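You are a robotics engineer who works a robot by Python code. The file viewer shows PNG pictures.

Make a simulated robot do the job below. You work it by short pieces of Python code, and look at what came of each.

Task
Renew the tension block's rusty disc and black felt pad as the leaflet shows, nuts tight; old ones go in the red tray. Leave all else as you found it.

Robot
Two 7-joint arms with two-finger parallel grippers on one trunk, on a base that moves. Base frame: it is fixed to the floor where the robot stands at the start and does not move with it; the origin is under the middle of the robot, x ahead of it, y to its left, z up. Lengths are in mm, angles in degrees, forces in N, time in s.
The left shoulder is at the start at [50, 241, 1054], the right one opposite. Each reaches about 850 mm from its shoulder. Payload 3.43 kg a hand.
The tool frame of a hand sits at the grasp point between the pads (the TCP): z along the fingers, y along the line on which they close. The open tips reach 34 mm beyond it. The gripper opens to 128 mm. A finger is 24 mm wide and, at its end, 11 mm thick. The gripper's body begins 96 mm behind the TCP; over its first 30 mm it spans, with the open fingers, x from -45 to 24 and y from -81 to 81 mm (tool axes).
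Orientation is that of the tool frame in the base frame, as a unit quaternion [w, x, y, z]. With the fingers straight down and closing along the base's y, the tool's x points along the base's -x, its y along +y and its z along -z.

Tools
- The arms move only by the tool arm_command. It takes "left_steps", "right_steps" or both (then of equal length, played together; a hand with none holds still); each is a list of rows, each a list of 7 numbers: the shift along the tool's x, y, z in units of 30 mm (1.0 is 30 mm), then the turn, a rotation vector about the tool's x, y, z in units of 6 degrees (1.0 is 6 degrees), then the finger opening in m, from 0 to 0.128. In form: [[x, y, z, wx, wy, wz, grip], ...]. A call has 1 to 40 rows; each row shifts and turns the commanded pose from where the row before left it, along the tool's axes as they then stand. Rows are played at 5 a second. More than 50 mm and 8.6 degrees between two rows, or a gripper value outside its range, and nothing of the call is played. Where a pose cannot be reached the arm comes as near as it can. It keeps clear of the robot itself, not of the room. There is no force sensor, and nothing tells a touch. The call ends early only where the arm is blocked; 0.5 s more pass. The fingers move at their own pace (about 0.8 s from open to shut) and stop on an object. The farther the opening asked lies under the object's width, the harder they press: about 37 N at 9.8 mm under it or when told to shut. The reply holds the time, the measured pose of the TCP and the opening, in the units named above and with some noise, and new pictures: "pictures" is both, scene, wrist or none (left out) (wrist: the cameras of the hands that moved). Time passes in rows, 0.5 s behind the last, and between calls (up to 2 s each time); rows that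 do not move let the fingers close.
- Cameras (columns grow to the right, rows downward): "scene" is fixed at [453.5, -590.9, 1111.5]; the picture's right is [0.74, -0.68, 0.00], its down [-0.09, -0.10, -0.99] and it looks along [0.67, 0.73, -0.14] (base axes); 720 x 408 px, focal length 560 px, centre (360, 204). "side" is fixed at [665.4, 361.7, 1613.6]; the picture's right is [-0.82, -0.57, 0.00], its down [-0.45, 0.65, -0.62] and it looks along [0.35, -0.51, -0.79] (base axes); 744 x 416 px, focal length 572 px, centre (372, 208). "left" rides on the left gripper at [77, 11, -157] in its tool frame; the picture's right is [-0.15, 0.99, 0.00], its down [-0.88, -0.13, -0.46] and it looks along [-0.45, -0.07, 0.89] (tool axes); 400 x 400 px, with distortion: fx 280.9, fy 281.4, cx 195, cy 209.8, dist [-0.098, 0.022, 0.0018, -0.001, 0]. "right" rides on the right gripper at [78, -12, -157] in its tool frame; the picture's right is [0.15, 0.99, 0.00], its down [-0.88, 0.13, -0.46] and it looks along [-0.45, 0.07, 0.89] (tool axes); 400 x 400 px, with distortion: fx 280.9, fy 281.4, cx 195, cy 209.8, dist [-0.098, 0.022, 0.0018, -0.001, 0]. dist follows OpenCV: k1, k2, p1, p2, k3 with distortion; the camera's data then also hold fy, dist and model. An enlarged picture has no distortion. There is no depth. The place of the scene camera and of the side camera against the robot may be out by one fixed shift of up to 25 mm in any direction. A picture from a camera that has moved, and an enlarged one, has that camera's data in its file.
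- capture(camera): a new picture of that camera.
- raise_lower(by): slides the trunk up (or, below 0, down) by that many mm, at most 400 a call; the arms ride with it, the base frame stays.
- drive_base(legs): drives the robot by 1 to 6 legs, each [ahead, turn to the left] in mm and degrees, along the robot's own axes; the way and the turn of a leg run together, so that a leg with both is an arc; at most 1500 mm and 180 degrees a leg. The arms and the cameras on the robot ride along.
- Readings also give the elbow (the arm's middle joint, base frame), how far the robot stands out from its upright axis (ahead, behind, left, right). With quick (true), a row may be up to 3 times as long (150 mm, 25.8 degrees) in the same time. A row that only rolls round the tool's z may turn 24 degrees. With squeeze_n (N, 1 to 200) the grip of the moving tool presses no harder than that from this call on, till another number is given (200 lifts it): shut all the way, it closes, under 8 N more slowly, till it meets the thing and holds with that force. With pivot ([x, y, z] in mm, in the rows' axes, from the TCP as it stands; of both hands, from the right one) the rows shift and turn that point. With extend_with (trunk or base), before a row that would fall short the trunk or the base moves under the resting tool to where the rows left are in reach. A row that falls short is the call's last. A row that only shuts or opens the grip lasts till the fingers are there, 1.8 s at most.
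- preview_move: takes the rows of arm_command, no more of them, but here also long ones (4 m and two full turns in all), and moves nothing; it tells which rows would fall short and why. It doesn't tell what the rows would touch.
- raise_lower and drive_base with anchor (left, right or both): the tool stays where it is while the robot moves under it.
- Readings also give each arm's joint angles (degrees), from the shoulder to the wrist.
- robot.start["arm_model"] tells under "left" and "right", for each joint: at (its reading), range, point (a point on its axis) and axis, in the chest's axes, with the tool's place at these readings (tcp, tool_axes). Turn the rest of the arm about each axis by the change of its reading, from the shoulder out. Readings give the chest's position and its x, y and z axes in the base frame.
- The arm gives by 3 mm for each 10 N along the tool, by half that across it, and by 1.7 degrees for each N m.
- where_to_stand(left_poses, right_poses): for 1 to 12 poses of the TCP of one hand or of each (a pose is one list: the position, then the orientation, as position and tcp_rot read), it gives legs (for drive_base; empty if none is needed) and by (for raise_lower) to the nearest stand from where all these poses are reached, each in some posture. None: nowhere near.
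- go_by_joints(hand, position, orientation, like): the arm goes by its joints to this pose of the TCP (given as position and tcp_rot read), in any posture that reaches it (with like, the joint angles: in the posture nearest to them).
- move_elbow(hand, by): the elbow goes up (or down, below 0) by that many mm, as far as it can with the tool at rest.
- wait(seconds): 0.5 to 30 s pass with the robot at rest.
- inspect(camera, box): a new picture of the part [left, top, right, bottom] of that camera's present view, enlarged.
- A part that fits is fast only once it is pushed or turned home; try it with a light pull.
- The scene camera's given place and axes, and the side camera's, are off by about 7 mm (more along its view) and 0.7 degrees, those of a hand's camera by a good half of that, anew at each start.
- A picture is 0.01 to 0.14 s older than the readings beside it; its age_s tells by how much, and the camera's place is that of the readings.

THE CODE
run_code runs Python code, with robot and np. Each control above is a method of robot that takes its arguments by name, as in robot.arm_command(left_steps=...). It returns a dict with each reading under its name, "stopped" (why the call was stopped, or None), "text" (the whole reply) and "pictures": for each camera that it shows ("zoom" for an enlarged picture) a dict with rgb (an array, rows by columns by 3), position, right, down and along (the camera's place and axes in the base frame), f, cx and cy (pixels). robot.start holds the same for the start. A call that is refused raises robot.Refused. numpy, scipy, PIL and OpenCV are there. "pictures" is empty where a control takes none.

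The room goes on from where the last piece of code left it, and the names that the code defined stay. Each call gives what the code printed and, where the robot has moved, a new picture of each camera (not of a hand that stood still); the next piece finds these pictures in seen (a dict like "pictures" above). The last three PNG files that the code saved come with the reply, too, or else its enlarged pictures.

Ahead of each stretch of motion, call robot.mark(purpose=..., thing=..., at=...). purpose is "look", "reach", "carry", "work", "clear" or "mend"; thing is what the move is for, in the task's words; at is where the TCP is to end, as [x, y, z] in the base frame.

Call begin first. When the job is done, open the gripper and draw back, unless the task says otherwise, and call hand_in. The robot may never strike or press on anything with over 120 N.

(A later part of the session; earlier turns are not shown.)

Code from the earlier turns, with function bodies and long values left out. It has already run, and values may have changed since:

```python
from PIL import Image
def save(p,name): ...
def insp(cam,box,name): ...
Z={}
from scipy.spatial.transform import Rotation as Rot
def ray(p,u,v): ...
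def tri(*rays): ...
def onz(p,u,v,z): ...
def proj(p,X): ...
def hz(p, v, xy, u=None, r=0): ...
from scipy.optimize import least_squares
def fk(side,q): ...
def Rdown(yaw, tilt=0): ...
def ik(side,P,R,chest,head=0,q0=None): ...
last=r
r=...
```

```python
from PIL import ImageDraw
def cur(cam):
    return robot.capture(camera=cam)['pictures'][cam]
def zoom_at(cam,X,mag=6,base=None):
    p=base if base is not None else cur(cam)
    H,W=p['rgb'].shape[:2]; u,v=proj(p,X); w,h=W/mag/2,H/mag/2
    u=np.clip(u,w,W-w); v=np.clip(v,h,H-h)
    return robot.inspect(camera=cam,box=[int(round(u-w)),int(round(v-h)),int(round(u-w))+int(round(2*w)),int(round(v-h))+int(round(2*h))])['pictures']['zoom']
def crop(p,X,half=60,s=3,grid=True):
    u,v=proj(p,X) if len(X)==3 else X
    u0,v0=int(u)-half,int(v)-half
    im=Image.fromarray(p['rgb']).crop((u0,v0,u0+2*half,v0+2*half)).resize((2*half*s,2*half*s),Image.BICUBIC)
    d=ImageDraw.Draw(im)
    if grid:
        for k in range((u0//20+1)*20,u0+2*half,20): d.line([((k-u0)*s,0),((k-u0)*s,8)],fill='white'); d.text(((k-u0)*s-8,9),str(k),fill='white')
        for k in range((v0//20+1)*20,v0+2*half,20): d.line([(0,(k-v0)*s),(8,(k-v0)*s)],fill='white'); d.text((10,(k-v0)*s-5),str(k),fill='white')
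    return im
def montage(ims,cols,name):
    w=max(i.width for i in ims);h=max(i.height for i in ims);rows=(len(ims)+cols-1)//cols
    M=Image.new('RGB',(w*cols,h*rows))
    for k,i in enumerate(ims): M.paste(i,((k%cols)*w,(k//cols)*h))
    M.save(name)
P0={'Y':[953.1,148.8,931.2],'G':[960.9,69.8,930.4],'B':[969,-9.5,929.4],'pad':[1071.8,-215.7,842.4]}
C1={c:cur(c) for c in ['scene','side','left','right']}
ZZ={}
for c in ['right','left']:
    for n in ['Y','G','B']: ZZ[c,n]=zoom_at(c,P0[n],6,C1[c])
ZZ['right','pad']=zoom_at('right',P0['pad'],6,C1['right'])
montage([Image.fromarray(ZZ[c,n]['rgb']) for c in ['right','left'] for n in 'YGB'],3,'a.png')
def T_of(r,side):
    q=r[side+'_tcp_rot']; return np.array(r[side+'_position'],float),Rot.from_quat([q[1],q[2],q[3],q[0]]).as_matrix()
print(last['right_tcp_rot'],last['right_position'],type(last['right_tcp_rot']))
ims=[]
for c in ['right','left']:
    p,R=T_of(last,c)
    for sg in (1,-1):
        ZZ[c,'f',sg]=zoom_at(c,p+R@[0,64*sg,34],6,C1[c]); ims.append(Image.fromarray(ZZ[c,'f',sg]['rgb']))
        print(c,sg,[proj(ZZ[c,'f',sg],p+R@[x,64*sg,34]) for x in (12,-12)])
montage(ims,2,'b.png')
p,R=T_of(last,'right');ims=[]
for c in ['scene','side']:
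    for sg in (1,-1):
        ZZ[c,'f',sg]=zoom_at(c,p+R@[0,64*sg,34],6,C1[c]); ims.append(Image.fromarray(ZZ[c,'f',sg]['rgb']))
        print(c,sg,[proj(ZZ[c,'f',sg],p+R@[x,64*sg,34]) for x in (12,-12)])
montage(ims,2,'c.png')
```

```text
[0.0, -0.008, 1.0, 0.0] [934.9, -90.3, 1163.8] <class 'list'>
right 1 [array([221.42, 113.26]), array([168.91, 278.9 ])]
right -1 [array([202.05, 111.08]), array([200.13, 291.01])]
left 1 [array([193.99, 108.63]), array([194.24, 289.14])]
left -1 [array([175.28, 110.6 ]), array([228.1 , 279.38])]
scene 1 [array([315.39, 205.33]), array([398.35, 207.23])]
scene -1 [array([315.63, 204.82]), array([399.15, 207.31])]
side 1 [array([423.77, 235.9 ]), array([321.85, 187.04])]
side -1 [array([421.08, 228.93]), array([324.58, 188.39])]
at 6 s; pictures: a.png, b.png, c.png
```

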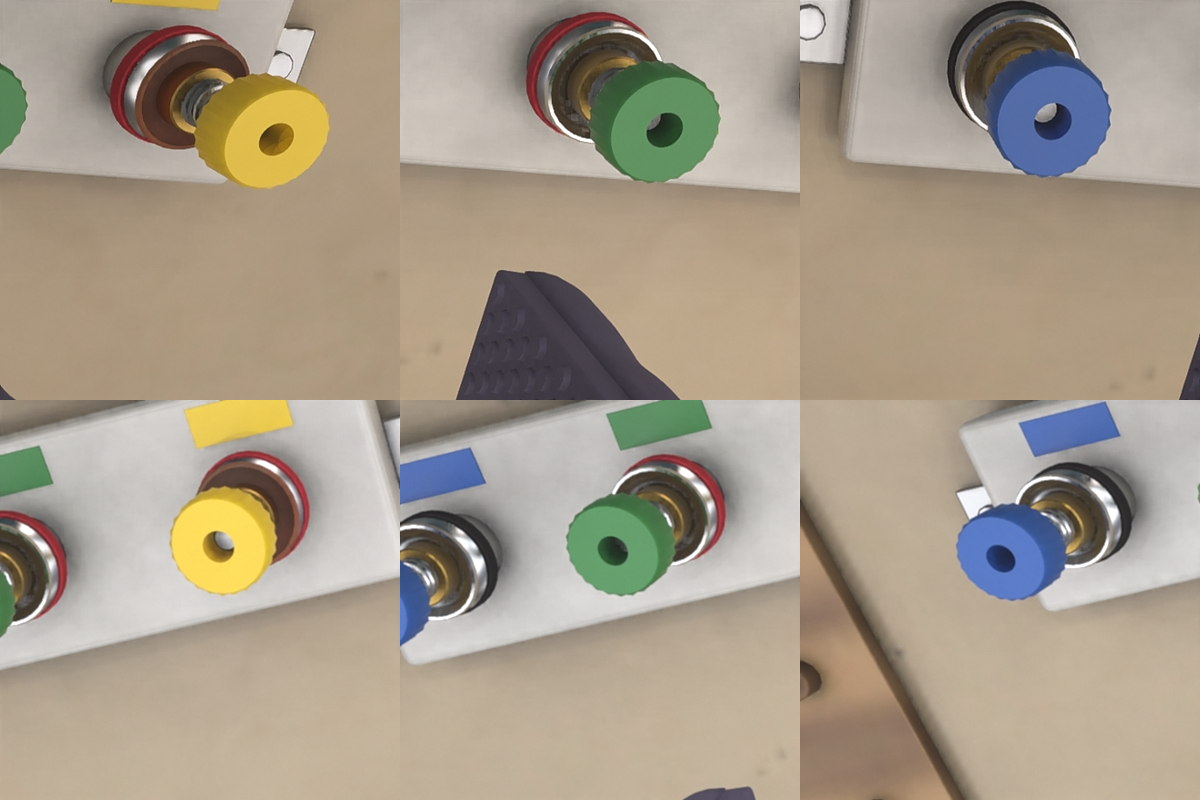

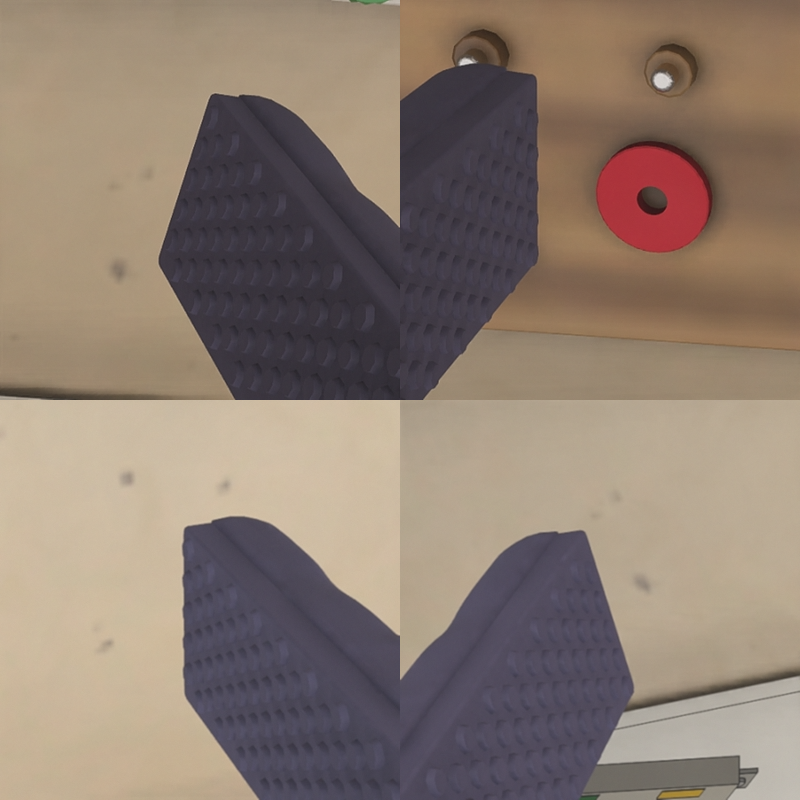

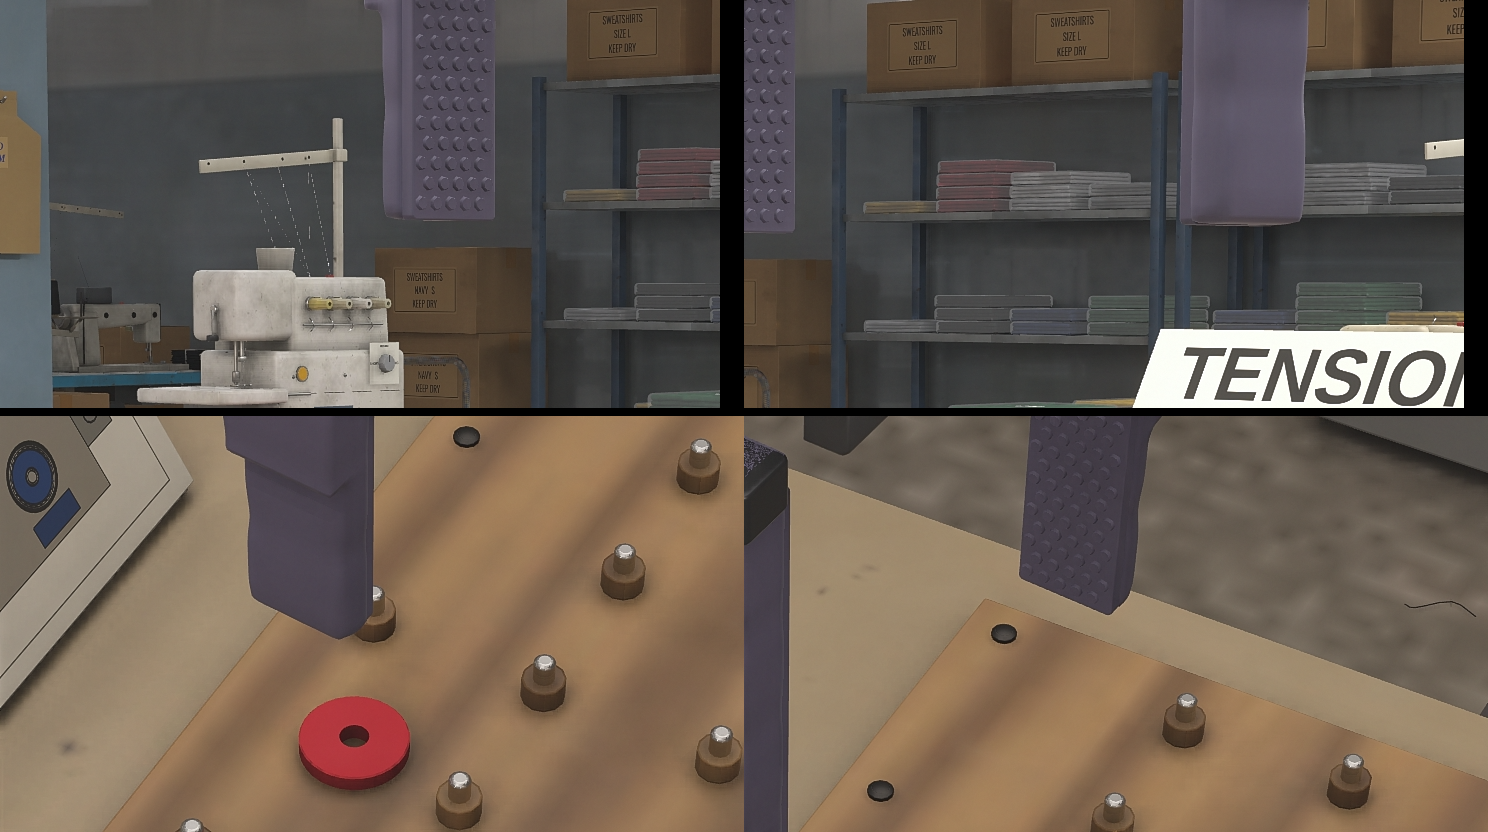

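```python
def Rcam(p): 
    M=np.array([p['right'],p['down'],p['along']],float).T
    U,_,Vt=np.linalg.svd(M); return U@Vt
def mount(side):
    s=1 if side=='right' else -1; a=np.radians(8.45)*s; t=np.radians(27.1)
    al=np.array([-np.sin(t)*np.cos(a),np.sin(t)*np.sin(a),np.cos(t)]); ri=np.array([np.sin(a),np.cos(a),0]); dn=np.cross(al,ri)
    return np.array([77.5,-11.5*s,-157.]),np.array([ri,dn,al]).T
def tool_from_pic(side,p):
    m,Rm=mount(side); R=Rcam(p)@Rm.T; return np.array(p['position'])-R@m,R
POSES={}   # id -> (side,pos,R)
def add_pose(pid,side,r,pic):
    p1,R1=T_of(r,side); p2,R2=tool_from_pic(side,pic)
    POSES[pid]=(side,(p1+p2)/2,R2); return p1,p2,np.degrees(Rot.from_matrix(R1@R2.T).as_rotvec())
print(add_pose('r0','right',last,C1['right']));print(add_pose('l0','left',last,C1['left']))
OBS=[]  # cam,pose id,point,(x,y),sigma
def ob(cam,pid,name,pic,u,v,s=1.5):
    OBS.append((cam,pid,name,np.array([(u+.0-pic['cx'])/pic['f'],(v+.0-pic['cy'])/pic['f']]),s/pic['f']))
ob('scene',None,'Y',Z['y'],344,59);ob('side',None,'Y',Z['sy'],327,137.5)
ob('scene',None,'G',Z['g'],354,54);ob('side',None,'G',Z['sg'],343.5,132)
ob('scene',None,'B',Z['b'],346.5,46);ob('side',None,'B',Z['sb'],371,111.5)
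ob('scene',None,'pad',Z['pad'],323,161);ob('side',None,'pad',Z['pads'],313.5,201)
ob('scene',None,'p21',Z['pad'],136,160);ob('side',None,'p21',Z['pads'],460,261)
ob('scene',None,'p22',Z['pad'],522,271);ob('side',None,'p22',Z['pads'],577,98)
for n,a,b in [('Y',(276.5,139.5),(219,146)),('G',(265,129.5),(213,150.5)),('B',(252,121),(199,158.5))]:
    ob('right','r0',n,ZZ['right',n],*a,1);ob('left','l0',n,ZZ['left',n],*b,1)
ob('right','r0','pad',ZZ['right','f',-1],252,200,1);ob('right','r0','p21',ZZ['right','f',-1],262,81,1.5)
for c,pid,sg,a,b in [('right','r0',1,(212,93),(158,261)),('right','r0',-1,(137,73),(138,261)),('left','l0',1,(184,127),(184,293)),('left','l0',-1,(184,130),(234,291))]:
    ob(c,pid,('f',pid,1,sg,128),ZZ[c,'f',sg],*a,2);ob(c,pid,('f',pid,-1,sg,128),ZZ[c,'f',sg],*b,2)
ob('scene',None,('f','r0',1,1,128),ZZ['scene','f',1],412,219,2);ob('scene',None,('f','r0',-1,1,128),ZZ['scene','f',1],494,220,2)
ob('scene',None,('f','r0',1,-1,128),ZZ['scene','f',-1],436,223,2)
ob('side',None,('f','r0',1,-1,128),ZZ['side','f',-1],369,199,2);ob('side',None,('f','r0',-1,-1,128),ZZ['side','f',-1],275,161,2)
PT={'Y':[953.1,148.8,931.2],'G':[960.9,69.8,930.4],'B':[969,-9.5,929.4],'pad':[1071.8,-215.7,842.4],'p21':[1030.7,-211.7,852.3],'p22':[1036.6,-267.1,851.4]}
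PT={k:np.array(v,float) for k,v in PT.items()}
SAMEZ=[]; SAMEXY=[]
FIX={c:(np.array(robot.start['pictures'][c]['position'],float),Rcam(robot.start['pictures'][c])) for c in ['scene','side']}
CAL={c:np.zeros(6) for c in ['scene','side','left','right']}; FG=np.array([12.,0.,34.]); PC={}
def campose(cam,cal,tp=None):
    d=cal[cam]
    if cam in FIX:
        p,R=FIX[cam]; return p+d[:3],R@Rot.from_rotvec(np.radians(d[3:])).as_matrix()
    m,Rm=mount(cam); p,R=tp
    return p+R@(m+d[:3]),R@Rm@Rot.from_rotvec(np.radians(d[3:])).as_matrix()
def BA(verbose=True):
    global FG
    cams=list(CAL);pn=list(PT);ps=list(POSES)
    x0=np.r_[np.concatenate([CAL[c] for c in cams]),np.zeros(3),FG,np.concatenate([PT[k] for k in pn]),np.concatenate([PC.get(k,np.zeros(6)) for k in ps])]
    def un(x):
        cal={c:x[6*i:6*i+6] for i,c in enumerate(cams)}; o=30
        pt={k:x[o+3*i:o+3*i+3] for i,k in enumerate(pn)}; o+=3*len(pn)
        pc={k:x[o+6*i:o+6*i+6] for i,k in enumerate(ps)}
        return cal,x[24:27],x[27:30],pt,pc
    def f(x,rep=False):
        cal,sh,fg,pt,pc=un(x); res=[]
        tp={k:(POSES[k][1]+pc[k][:3],Rot.from_rotvec(np.radians(pc[k][3:])).as_matrix()@POSES[k][2]) for k in ps}
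        cp={}
        for cam,pid,n,xy,s in OBS:
            if (cam,pid) not in cp: cp[cam,pid]=campose(cam,cal,tp.get(pid))
            o,R=cp[cam,pid]
            if isinstance(n,tuple):
                p,Rt=tp[n[1]]
                X=p+Rt@(np.array([n[2]*fg[0],n[3]*(n[4]/2+fg[1]),fg[2]]) if n[0]=='f' else np.array(n[2:5],float))
            else: X=pt[n]
            d=R.T@(X-o); e=(d[:2]/d[2]-xy); res.append(e/s)
            if rep and np.abs(e/s).max()>rep: print(cam,pid,n,'mm',e*d[2],'sig',e/s)
        for c in cams:
            if c in FIX: res+= [FIX[c][1].T@(cal[c][:3]-sh)/[4,4,7],cal[c][3:]/0.45]
            else: res+=[mount(c)[1].T@cal[c][:3]/[2.5,2.5,4.5],cal[c][3:]/0.28]
        res+=[sh/15,(fg-[12,0,34])/[.5,.5,.4]]
        for k in ps: res+=[pc[k][:3]/0.45,pc[k][3:]/0.06]
        for g,s in SAMEZ:
            z=np.array([pt[k][2] for k in g if k in pt]); res.append((z-z.mean())/s)
        for a,b,s in SAMEXY: res.append((pt[a][:2]-pt[b][:2])/s)
        return np.concatenate(res)
    s=least_squares(f,x0,loss='soft_l1',f_scale=2.0,x_scale='jac')
    cal,sh,FG,pt,pc=un(s.x); CAL.update(cal); PT.update(pt); PC.update(pc)
    cov=np.linalg.pinv(s.jac.T@s.jac); sd=un(np.sqrt(np.diag(cov)))
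    if verbose:
        print('cost',s.cost,len(s.fun)-len(x0),'shift',sh,'finger',FG)
        for c in cams: print(c,CAL[c],sd[0][c])
        for k in pn: print(k,PT[k],sd[3][k])
        f(s.x,2.0)
SAMEZ=[(['Y','G','B'],0.3),(['p%d%d'%(i,j) for i in range(4) for j in range(5)],0.1)]
BA()
```

```text
(array([ 934.9,  -90.3, 1163.8]), array([ 935.36,  -92.48, 1165.33]), array([-0.06,  0.02,  0.05]))
(array([ 933.1,  266.4, 1237.7]), array([ 933.16,  265.49, 1235.78]), array([-0.03, -0.01, -0.05]))
cost 14.046564078016464 53 shift [-9.67 11.88 10.05] finger [11.75  0.68 34.  ]
scene [-4.93 16.45  8.16 -0.34 -0.46 -0.11] [4.19 2.38 2.75 0.22 0.23 0.17]
side [-13.75  14.21  16.09  -0.35   0.5   -0.01] [2.53 2.5  2.37 0.17 0.2  0.13]
left [ 4.09 -1.07 -2.26 -0.13  0.21  0.32] [0.78 0.7  1.13 0.19 0.18 0.11]
right [-5.37  3.04  4.82 -0.1   0.04 -0.25] [0.71 0.64 1.04 0.2  0.16 0.09]
Y [935.45 159.71 936.17] [0.87 0.75 1.27]
G [942.59  80.   936.13] [0.84 0.65 1.24]
B [949.78   0.07 936.14] [0.84 0.63 1.23]
pad [1048.83 -203.96  852.69] [1.4  1.26 1.83]
p21 [1008.3  -200.44  862.41] [1.24 1.19 1.74]
p22 [1013.35 -255.26  862.39] [1.33 1.37 1.75]
at 6 s; pictures: none, as the robot has not moved
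```

```python
def yaw_of(R): return float(np.degrees(np.arctan2(-R[1,0],-R[0,0])))
CMD={}
for s,pid in (('right','r0'),('left','l0')):
    p=POSES[pid][1]+PC[pid][:3]; R=POSES[pid][2]
    CMD[s]=dict(w=np.array([*p,yaw_of(R),0,128.]),R=R.copy())
print(CMD)
def sample(w0,wps,v=40,om=8,acc=14,blend=25,vend=None,n=None):
    P=[np.array(w0,float)]+[np.array(w,float) for w in wps]
    def L(a,b): return max(np.linalg.norm(b[:3]-a[:3]),np.hypot(b[3]-a[3],b[4]-a[4])*v/om,1e-6)
    D=[P[0]]
    for i in range(1,len(P)-1):
        a,b,c=P[i-1],P[i],P[i+1]; bl=blend[i-1] if hasattr(blend,'__len__') else blend
        f1=min(0.5 if i>1 else 1,bl/L(a,b));f2=min(0.5 if i<len(P)-2 else 1,bl/L(b,c))
        s=b+(a-b)*f1;e=b+(c-b)*f2
        D+=[(1-t)**2*s+2*t*(1-t)*b+t*t*e for t in np.linspace(0,1,12)]
    D.append(P[-1]);D=np.array(D)
    s=np.r_[0,np.cumsum([L(D[i],D[i+1]) for i in range(len(D)-1)])]; S=s[-1]
    ss=np.linspace(0,S,600); mid=(ss[1:]+ss[:-1])/2
    vv=np.minimum(v,np.minimum(np.sqrt(2*acc*mid),np.sqrt(2*(acc if vend is None else vend)*(S-mid))))
    t=np.r_[0,np.cumsum(np.diff(ss)/vv)]; N=max(1,int(np.ceil(t[-1]))) if n is None else n
    sk=np.interp(np.arange(1,N+1)/N*t[-1],t,ss)
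    return [np.array([np.interp(x,s,D[:,j]) for j in range(6)]) for x in sk]
def rows_of(side,ws):
    p=CMD[side]['w'][:3].copy();R=CMD[side]['R'].copy();rows=[]
    for w in ws:
        Rn=Rdown(w[3],w[4]); d=R.T@(w[:3]-p)/30; rv=np.degrees(Rot.from_matrix(R.T@Rn).as_rotvec())/6
        d[np.abs(d)<1e-7]=0; rv[np.abs(rv)<1e-7]=0
        rows.append([*map(float,d),*map(float,rv),float(np.clip(w[5],0,128)/1000)]);p=w[:3].copy();R=Rn
    return rows
LOG=[]
def play(right=None,left=None,pictures='none',quiet=False,**kw):
    global last
    n=max(len(right or []),len(left or [])); a={}; W={}
    for s,ws in (('right',right),('left',left)):
        if ws: W[s]=list(ws)+[ws[-1]]*(n-len(ws)); a[s+'_steps']=rows_of(s,W[s])
    r=robot.arm_command(pictures=pictures,**a,**kw); last=r
    for s in W:
        w=W[s][-1]; CMD[s]=dict(w=np.array(w,float),R=Rdown(w[3],w[4]))
        p,R=T_of(r,s); pc,Rc=tool_from_pic(s,cur(s))
        e=np.degrees(Rot.from_matrix(Rc@CMD[s]['R'].T).as_rotvec())
        LOG.append((s,r['clock'],w.copy(),p-w[:3],pc-w[:3],e))
        if not quiet: print(s,'t',r['clock'],'rows',n,'cmd',w,'read-cmd',p-w[:3],'cam-cmd',pc-w[:3],'rot',e,'gap',r[s+'_finger_gap'],'j',r[s+'_joint angles'])
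    if r['stopped']: print('STOPPED',r['stopped'],r['text']); raise RuntimeError('stopped')
    return r
def W_(side='right',**k):
    w=CMD[side]['w'].copy()
    for i,n in enumerate(['x','y','z','yaw','tilt','g']):
        if n in k: w[i]=k[n]
        if 'd'+n in k: w[i]+=k['d'+n]
    return w
Y=PT['Y']
wl=sample(CMD['left']['w'],[[900,440,1090,30,0,50]],v=40,om=8)
wr=sample(CMD['right']['w'],[[935,40,1090,-150,0,80],[Y[0],Y[1],1010,-255,0,46],[Y[0],Y[1],985,-255,0,46]],v=40,om=20,acc=16,blend=[60,20])
print(len(wl),len(wr)); 
n=len(wr); wl2=wl+[wl[-1]]*(n-len(wl))
print(robot.preview_move(right_steps=rows_of('right',wr),left_steps=rows_of('left',wl2))['text'])
for w in wr: print(w)
```

```text
{'right': {'w': array([ 934.99,  -91.34, 1164.63,    0.86,    0.  ,  128.  ]), 'R': array([[-1.  , -0.02,  0.  ],
       [-0.02,  1.  ,  0.  ],
       [-0.  ,  0.  , -1.  ]])}, 'left': {'w': array([ 933.28,  265.88, 1236.67,    0.96,    0.  ,  128.  ]), 'R': array([[-1.  , -0.02, -0.  ],
       [-0.02,  1.  ,  0.  ],
       [ 0.  ,  0.  , -1.  ]])}}
9 16
every row is in reach
[ 934.99  -87.34 1162.35   -3.74    0.    126.54]
[ 934.99  -76.79 1156.36  -15.85    0.    122.68]
[ 934.99  -60.6  1147.16  -34.45    0.    116.77]
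[ 934.99  -43.68 1137.55  -53.88    0.    110.58]
[ 935.    -26.77 1127.94  -73.31    0.    104.4 ]
[ 935.     -9.85 1118.32  -92.74    0.     98.22]
[ 935.      7.07 1108.71 -112.18    0.     92.03]
[ 935.     24.3  1098.79 -131.61    0.     85.85]
[ 935.03   43.08 1087.33 -151.04    0.     79.62]
[ 935.09   63.56 1074.19 -170.47    0.     73.37]
[ 935.17   85.5  1059.6  -189.91    0.     67.08]
[ 935.25  107.65 1044.79 -209.34    0.     60.79]
[ 935.34  129.81 1029.98 -228.77    0.     54.49]
[ 935.42  151.01 1015.45 -247.37    0.     48.47]
[ 935.45  159.56  994.2  -254.87    0.     46.04]
[ 935.45  159.71  985.   -255.      0.     46.  ]
at 6 s; pictures: scene, side
```

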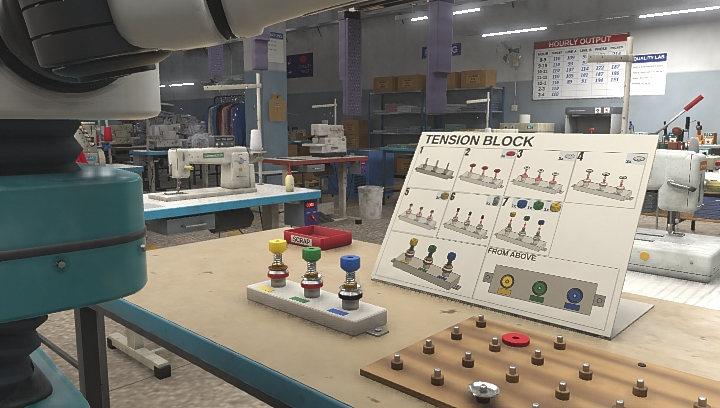

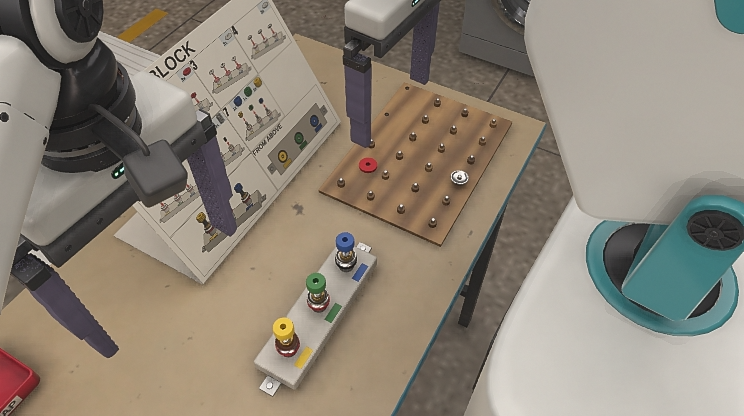

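```python
def fixpic(cam,p,pid=None,tp=None):
    q=dict(p)
    if cam in FIX: o,R=campose(cam,CAL)
    else:
        if tp is None: tp=(POSES[pid][1]+PC.get(pid,np.zeros(6))[:3],Rot.from_rotvec(np.radians(PC.get(pid,np.zeros(6))[3:])).as_matrix()@POSES[pid][2]) if pid else (CMD[cam]['w'][:3],CMD[cam]['R'])
        o,R=campose(cam,CAL,tp)
    q.update(position=o,right=R[:,0],down=R[:,1],along=R[:,2]); return q
def Zm(cam,X,mag=6,pid=None,tp=None):
    return fixpic(cam,zoom_at(cam,X,mag,fixpic(cam,cur(cam),pid,tp)),pid,tp)
ex=np.array([0.996,0.09,0]);ey=np.array([0.09,-0.996,0])
pegs={'p%d%d'%(i,j):PT['p21']+(i-2)*59*ex+(j-1)*55*ey for i,j in [(0,0),(0,1),(0,2),(1,0),(1,1),(1,2),(2,0),(3,0)]}
PZ={}
for c,nm in (('scene','a.png'),('side','b.png'),('right','c.png')):
    ims=[]
    for k,X in pegs.items():
        PZ[c,k]=Zm(c,X,6,'r0' if c=='right' else None); ims.append(crop(PZ[c,k],X,50,3))
    montage(ims,4,nm)
ZZ['tray']=Zm('left',[1250,465,850],4,'l0'); save(ZZ['tray'],'tray.txt.png') if False else None
```

```text
at 6 s; pictures: a.png, b.png, c.png
```

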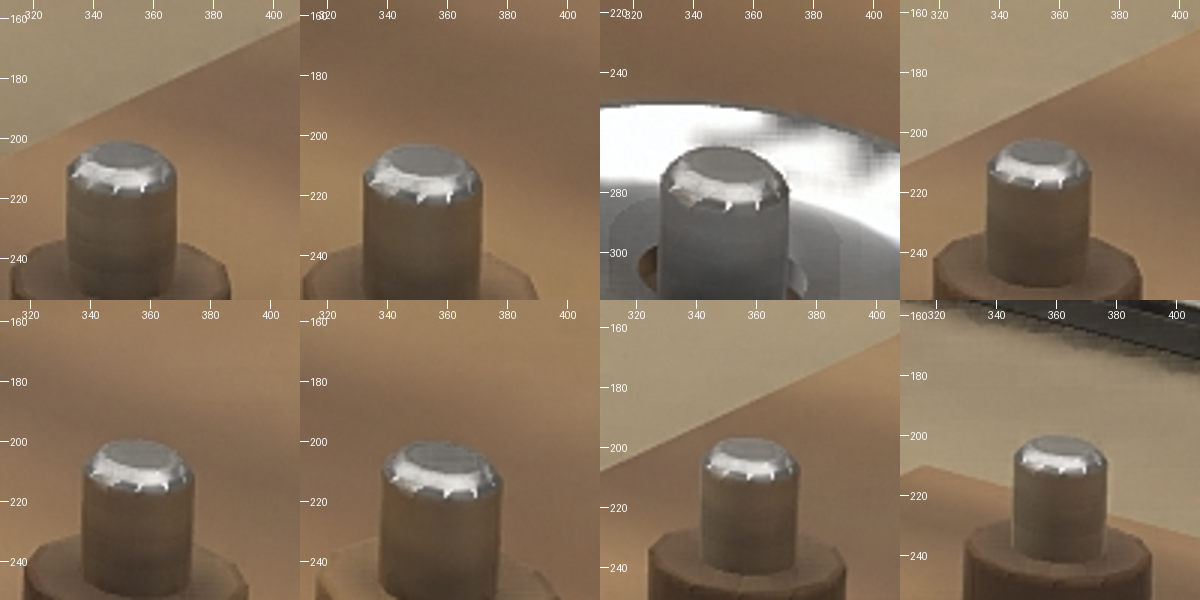

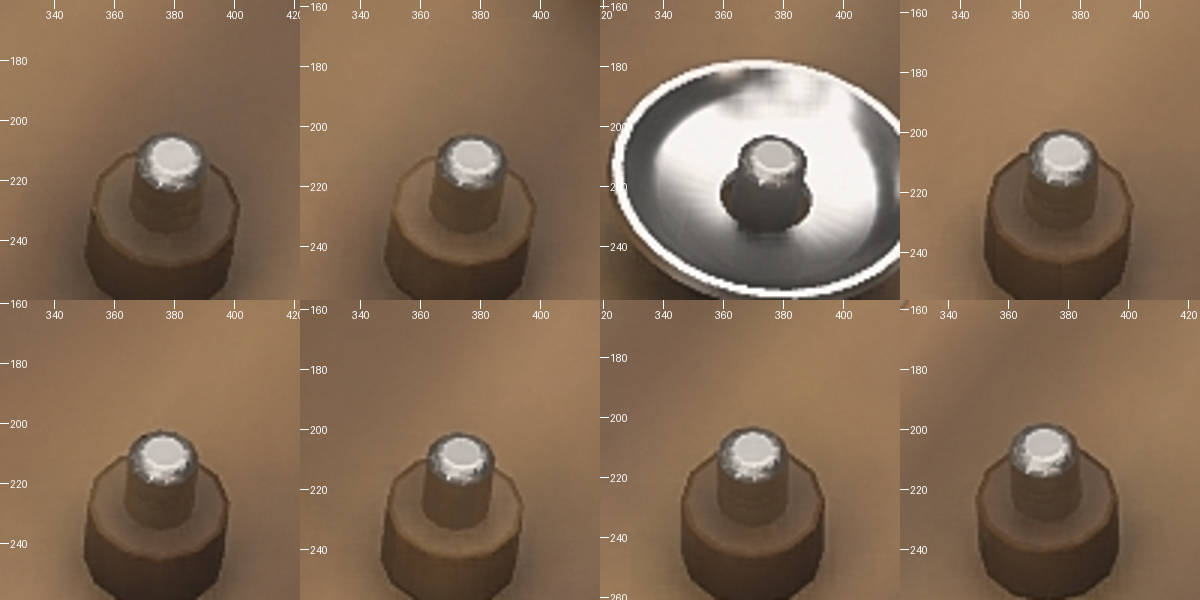

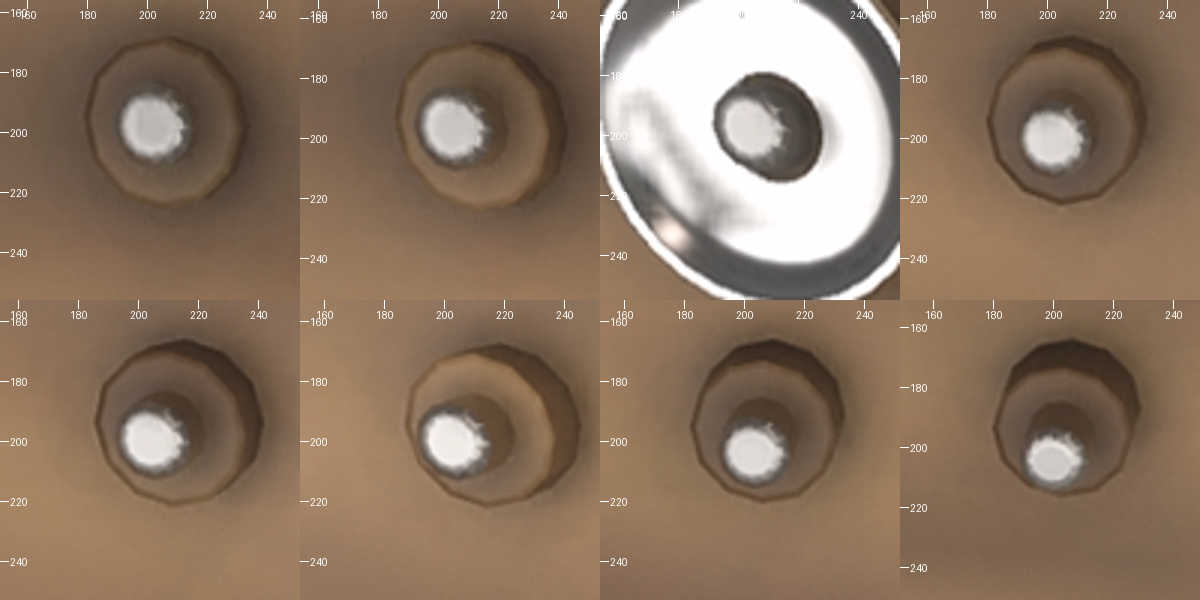

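```python
picks={'scene':[(122,156),(423,160),(724,163),(1039,153),(139,455),(443,458),(751,449),(1061,446)],
'side':[(171,154),(471,155),(772,154),(1062,150),(163,451),(461,453),(753,447),(1043,443)],
'right':[(152,128),(451,128),(748,126),(1052,140),(150,441),(451,441),(752,453),(1051,462)]}
for c in picks:
    for (k,X),(mx,my) in zip(pegs.items(),picks[c]):
        u,v=proj(PZ[c,k],X); ob(c,'r0' if c=='right' else None,k,PZ[c,k],int(u)-50+(mx%300)/3,int(v)-50+(my%300)/3,1.0)
PT.update({k:v.copy() for k,v in pegs.items()})
BA()
Y=PT['Y']
wr=sample(CMD['right']['w'],[[935,40,1090,-150,0,80],[Y[0],Y[1],1010,-255,0,46],[Y[0],Y[1],985,-255,0,46]],v=40,om=20,acc=16,blend=[60,20])
robot.mark(purpose='reach',thing='yellow nut',at=[float(Y[0]),float(Y[1]),957])
r=play(right=wr,left=wl,quick=True)
save(ZZ['tray'],'a.png')
```

```text
cost 16.37458849953231 85 shift [-8.36 11.66  9.5 ] finger [11.77  0.79 34.  ]
scene [-1.31 16.8   8.03 -0.33 -0.65 -0.16] [2.18 2.14 1.14 0.08 0.12 0.08]
side [-13.92  14.69  15.31  -0.28   0.51   0.03] [2.   1.99 1.97 0.1  0.15 0.1 ]
left [ 4.27 -0.97 -2.56 -0.14  0.19  0.32] [0.71 0.69 1.04 0.17 0.17 0.11]
right [-5.22  2.99  4.47 -0.11  0.05 -0.25] [0.5  0.49 0.89 0.14 0.12 0.08]
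Y [935.35 159.67 936.69] [0.74 0.73 1.03]
G [942.49  79.98 936.66] [0.7  0.62 1.01]
B [949.67   0.06 936.71] [0.68 0.57 1.02]
pad [1048.27 -203.54  854.15] [0.97 0.95 1.22]
p21 [1007.86 -200.12  863.89] [0.89 0.92 1.16]
p22 [1012.9  -254.76  863.89] [0.98 1.07 1.17]
p00 [ 883.74 -156.18  863.9 ] [0.77 0.8  1.16]
p01 [ 888.63 -210.92  863.92] [0.81 0.93 1.16]
p02 [ 893.51 -265.61  863.94] [0.86 1.08 1.17]
p10 [ 943.33 -150.85  863.92] [0.77 0.78 1.16]
p11 [ 948.29 -205.56  863.91] [0.81 0.92 1.16]
p12 [ 953.15 -260.32  863.91] [0.86 1.07 1.17]
p20 [1002.95 -145.57  863.94] [0.83 0.79 1.16]
p30 [1062.69 -140.15  863.93] [0.95 0.81 1.16]
right t 10.3 rows 16 cmd [ 935.35  159.67  985.   -255.      0.     46.  ] read-cmd [ 1.15 -0.07  0.3 ] cam-cmd [-0.39 -1.33 -0.35] rot [-0.09  0.1  -0.  ] gap 45.8 j [124.2, -9.2, -125.5, 86.2, -46.4, 59.1, 147.4]
left t 10.3 rows 16 cmd [ 900.  440. 1090.   30.    0.   50.] read-cmd [-0.4  1.5 -1.3] cam-cmd [ 2.65  1.11 -2.19] rot [-0.06 -0.03 -0.01] gap 49.9 j [122.0, 73.3, -103.1, 114.5, 105.8, -102.2, 71.0]
at 10 s; pictures: scene, right, left, side, a.png
```

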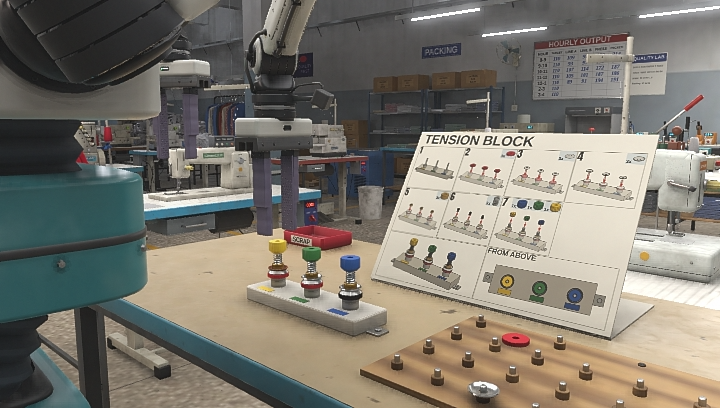

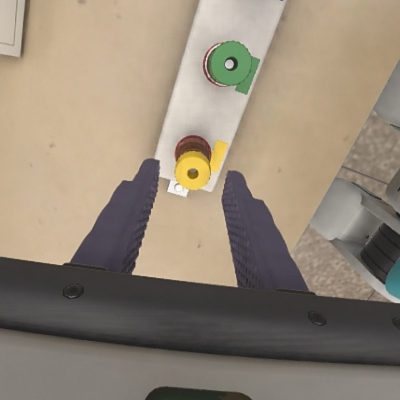

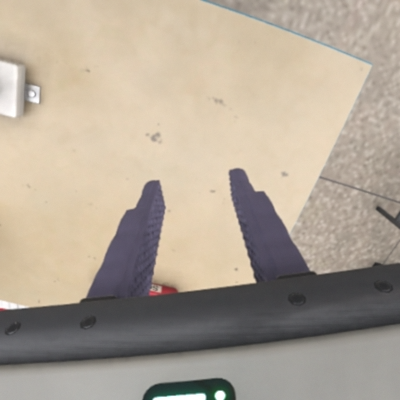

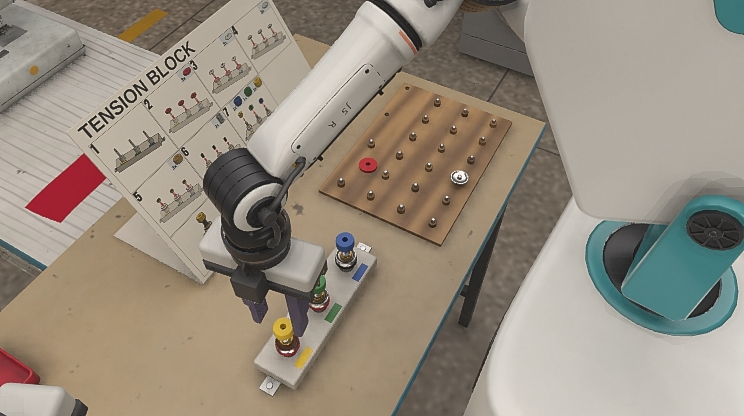

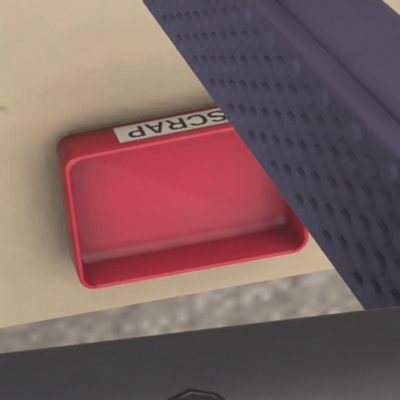

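```python
def circ(c,r,n=72):
    a=np.linspace(0,2*np.pi,n+1); return np.c_[c[0]+r*np.cos(a),c[1]+r*np.sin(a),np.full(n+1,c[2])]
def tipc(side='right',gap=None,tp=None):
    p,R=(CMD[side]['w'][:3],CMD[side]['R']) if tp is None else tp; g=last[side+'_finger_gap'] if gap is None else gap
    return [p+R@np.array([sx*FG[0],sy*(g/2+FG[1]),FG[2]]) for sy in (1,-1) for sx in (1,-1)]
def view(p,circles=(),points=(),s=2,box=None,step=50):
    im=Image.fromarray(p['rgb']); box=box or (0,0,im.width,im.height)
    im=im.crop(box); im=im.resize((int(im.width*s),int(im.height*s)),Image.BICUBIC); d=ImageDraw.Draw(im); o=np.array(box[:2])
    for c,r in circles:
        for X in circ(c,r,48):
            u,v=(proj(p,X)-o)*s; d.ellipse([u-.8,v-.8,u+.8,v+.8],fill=(0,255,255))
    for X in points:
        u,v=(proj(p,X)-o)*s; d.line([u-4,v,u+4,v],fill=(0,255,0));d.line([u,v-4,u,v+4],fill=(0,255,0))
    return im
def V3(X,circles=(),points=None,side='right',cams=None,mag=6):
    global VZ
    VZ={}; pts=tipc(side) if points is None else points
    for c,nm in zip(cams or (side,'scene','side'),('a.png','b.png','c.png')):
        p=Zm(c,X,mag if c in FIX else 4); VZ[c]=p
        if c in FIX:
            u,v=proj(p,X); u0=int(np.clip(u-200,0,p['rgb'].shape[1]-400)); box=(u0,0,u0+400,400)
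        else: box=(0,0,400,400)
        p['box']=box; view(p,circles,pts,2,box).save(nm)
def vob(c,name,mx,my,pid=None,s=1.0):
    p=VZ[c]; ob(c,pid,name,p,p['box'][0]+mx/2,p['box'][1]+my/2,s)
V3(Y+[0,0,3],[(Y,4.4),(Y,13)])
```

```text
at 10 s; pictures: a.png, b.png, c.png
```

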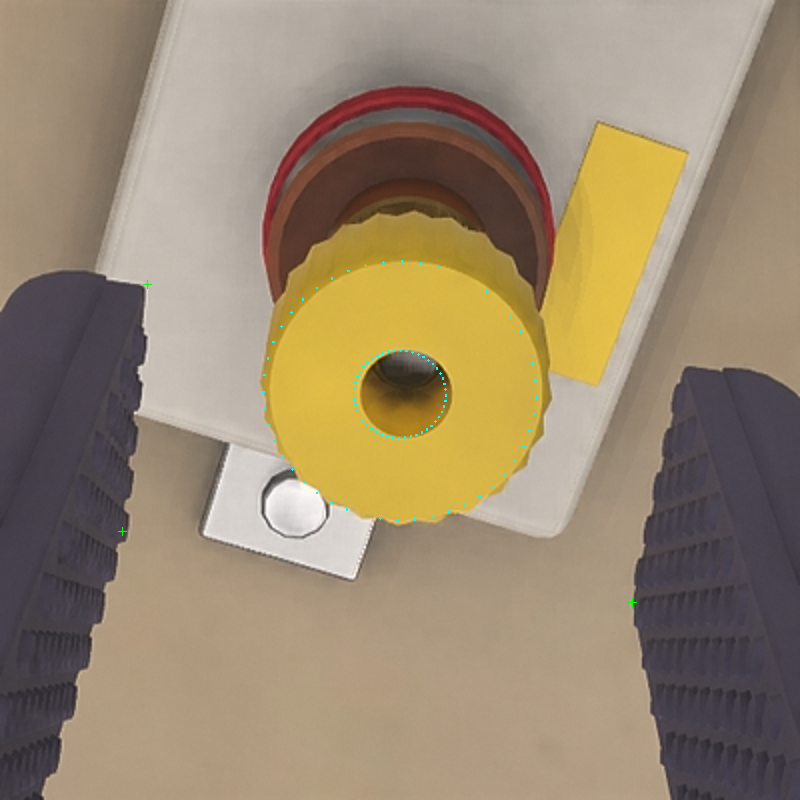

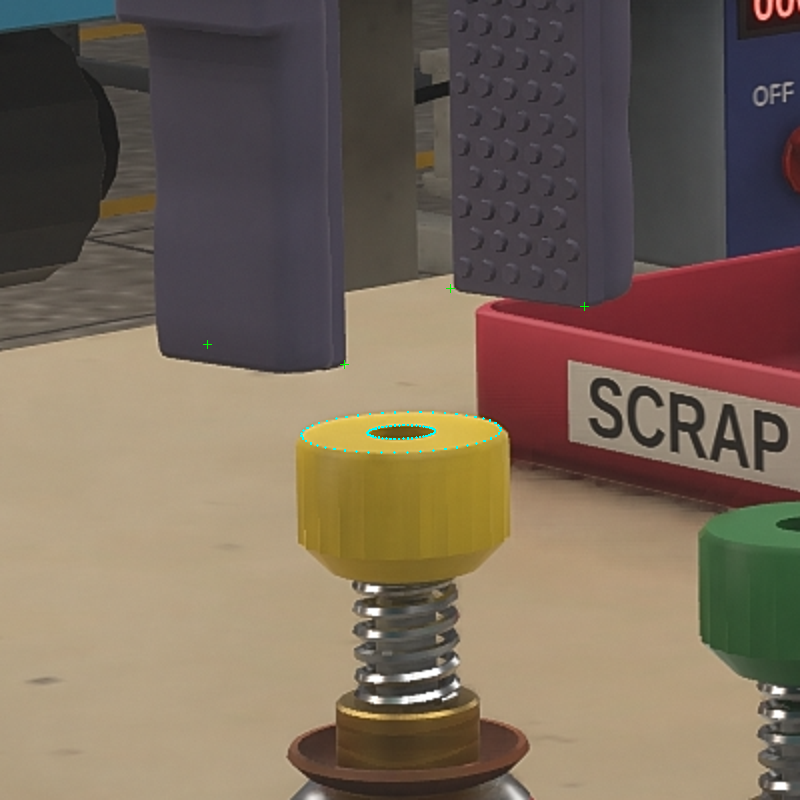

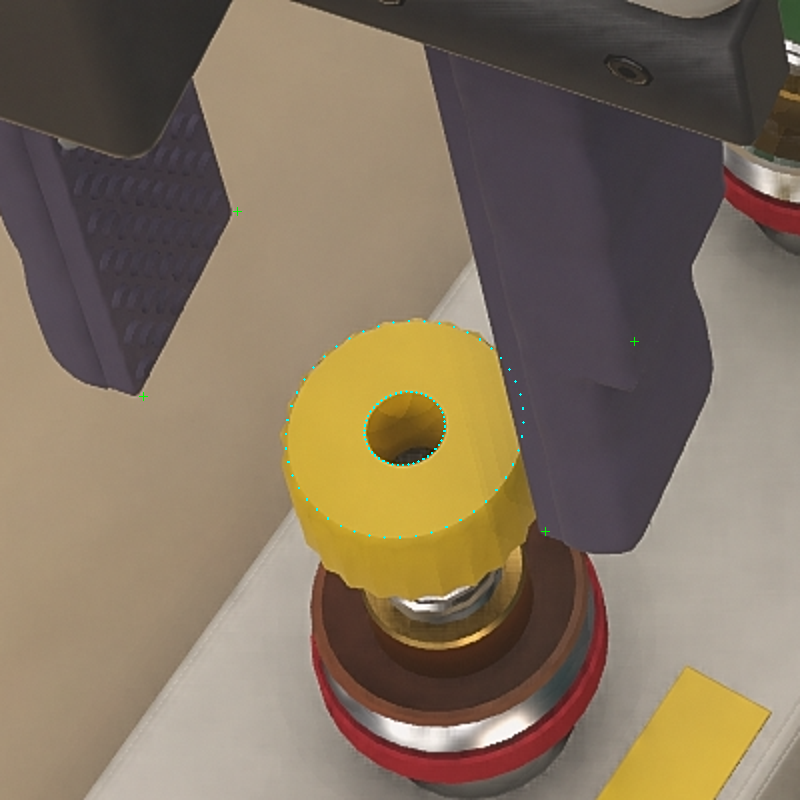

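```python
POSES['r0']=('right',np.array([934.99,-91.34,1164.63]),POSES['r0'][2]); PC['r0'][:3]=0
POSES['l0']=('left',np.array([933.28,265.88,1236.67]),POSES['l0'][2]); PC['l0'][:3]=0
def newpose(pid,side='right'):
    _,Rc=tool_from_pic(side,cur(side)); POSES[pid]=(side,CMD[side]['w'][:3].copy(),CMD[side]['R'].copy()); return pid
def vtip(c,pid,mx,my,s=1.2):
    side=POSES[pid][0]; p=VZ[c]; uv=np.array([p['box'][0]+mx/2,p['box'][1]+my/2])
    k=int(np.argmin([np.linalg.norm(proj(p,X)-uv) for X in tipc(side)])); sy,sx=[(1,1),(1,-1),(-1,1),(-1,-1)][k]
    ob(c,pid if c not in FIX else None,('f',pid,sx,sy,last[side+'_finger_gap']),p,*uv,s)
newpose('r1')
vob('right','Y',406.5,394,'r1',0.7)
for m in [(685,366),(634,600),(145,286)]: vtip('right','r1',*m,2)
for m in [(452,290),(585,305),(345,365)]: vtip('scene','r1',*m)
for m in [(138,396),(232,212)]: vtip('side','r1',*m,2)
vob('scene','Y',402,432);vob('side','Y',405.5,428.5)
for n in 'G':
    p=Zm('right',PT[n],6); view(p,[(PT[n],4.4),(PT[n],13)]).save('a.png'); ZG=p
BA()
print(PC)
```

```text
cost 17.645909902775372 107 shift [-8.24 11.67  9.47] finger [11.72  0.85 34.  ]
scene [-1.38 16.63  8.02 -0.32 -0.66 -0.16] [1.65 1.44 1.11 0.07 0.09 0.07]
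side [-13.71  14.7   15.23  -0.28   0.55   0.01] [1.75 1.51 1.59 0.09 0.14 0.08]
left [ 4.06 -0.88 -2.82 -0.07  0.16  0.31] [0.6  0.55 0.74 0.14 0.13 0.1 ]
right [-5.28  3.02  4.34 -0.08  0.04 -0.25] [0.42 0.42 0.68 0.12 0.1  0.08]
Y [934.96 159.43 936.86] [0.39 0.39 0.6 ]
G [942.13  79.78 936.83] [0.41 0.4  0.62]
B [949.31  -0.12 936.87] [0.43 0.42 0.62]
pad [1047.84 -203.71  854.32] [0.75 0.73 0.79]
p21 [1007.46 -200.29  864.07] [0.71 0.71 0.73]
p22 [1012.48 -254.92  864.07] [0.8  0.8  0.74]
p00 [ 883.38 -156.38  864.08] [0.6  0.61 0.73]
p01 [ 888.27 -211.12  864.1 ] [0.66 0.69 0.73]
p02 [ 893.14 -265.81  864.12] [0.73 0.78 0.74]
p10 [ 942.95 -151.04  864.1 ] [0.6  0.61 0.73]
p11 [ 947.91 -205.74  864.09] [0.66 0.69 0.73]
p12 [ 952.77 -260.49  864.09] [0.73 0.78 0.74]
p20 [1002.54 -145.75  864.11] [0.63 0.62 0.73]
p30 [1062.26 -140.32  864.11] [0.7  0.65 0.73]
{'r0': array([-0.18, -0.04,  0.06, -0.01,  0.  , -0.  ]), 'l0': array([ 0.11, -0.11, -0.08,  0.  , -0.01,  0.01]), 'r1': array([ 0.07,  0.14,  0.01, -0.  , -0.  , -0.  ])}
at 10 s; pictures: a.png
```

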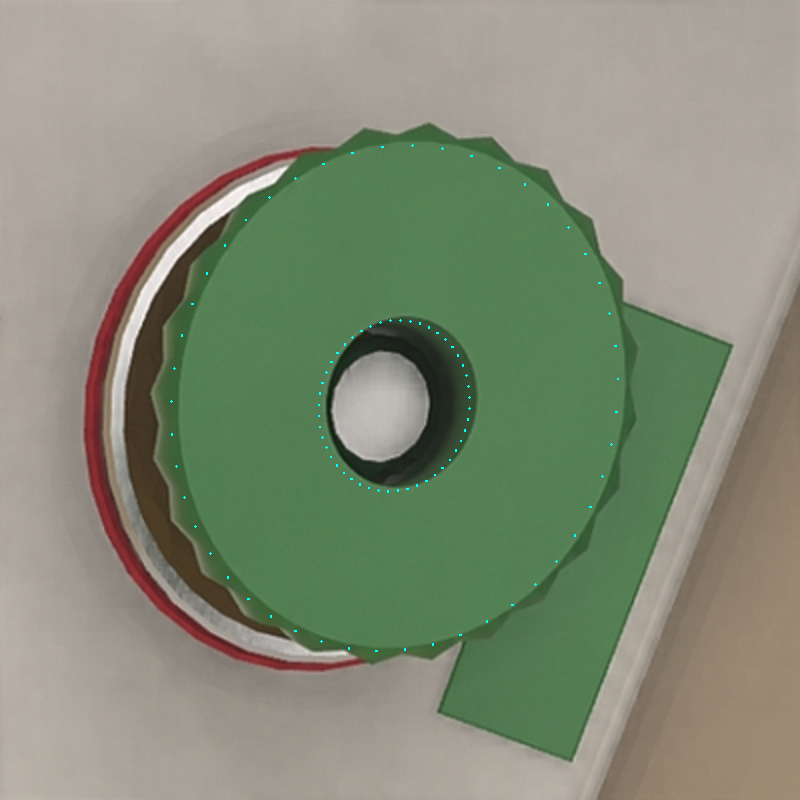

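```python
ob('right','r1','G',ZG,402/2,401/2,0.8); BA(False)
Y=PT['Y'].copy(); Y[:2]=[934.9,159.3]
def go(wps,side='right',**k):
    return sample(CMD[side]['w'],wps,**k)
def grip(ws,g,n=1):
    w=ws[-1].copy(); w[5]=g; return list(ws)+[w.copy() for _ in range(n)]
ws=go([[Y[0],Y[1],957.5,-270,0,42]],v=15,om=8,acc=8)
robot.mark(purpose='reach',thing='yellow nut',at=[float(Y[0]),float(Y[1]),957.5])
play(right=grip(ws,15))
robot.mark(purpose='work',thing='yellow nut',at=[float(Y[0]),float(Y[1]),958.5])
w0=CMD['right']['w'].copy()
ws=[w0+np.array([0,0,a/360*2.0,a,0,0]) for a in [6,14,28,48,70,92,114,130,140,146]]
try:
    play(right=ws)
except robot.Refused as e:
    print(e); play(right=ws,quick=True)
V3(Y+[0,0,-10],[(Y,4.4),(Y,13)])
```

```text
right t 12.4 rows 5 cmd [ 934.9  159.3  957.5 -270.     0.    15. ] read-cmd [ 1.2  0.6 -0.4] cam-cmd [ 1.07 -0.6  -0.42] rot [-0.04  0.18 -0.12] gap 27.0 j [123.5, -11.9, -129.9, 86.4, -44.4, 54.2, 161.2]
right t 14.8 rows 10 cmd [ 934.9   159.3   958.31 -124.      0.     15.  ] read-cmd [ 1.1   0.9  -0.71] cam-cmd [-1.25 -0.05 -0.85] rot [-0.08 -0.05  0.1 ] gap 26.9 j [108.6, -2.7, -112.4, 86.8, -68.9, 69.2, 26.6]
at 15 s; pictures: scene, right, side, a.png, b.png, c.png
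```

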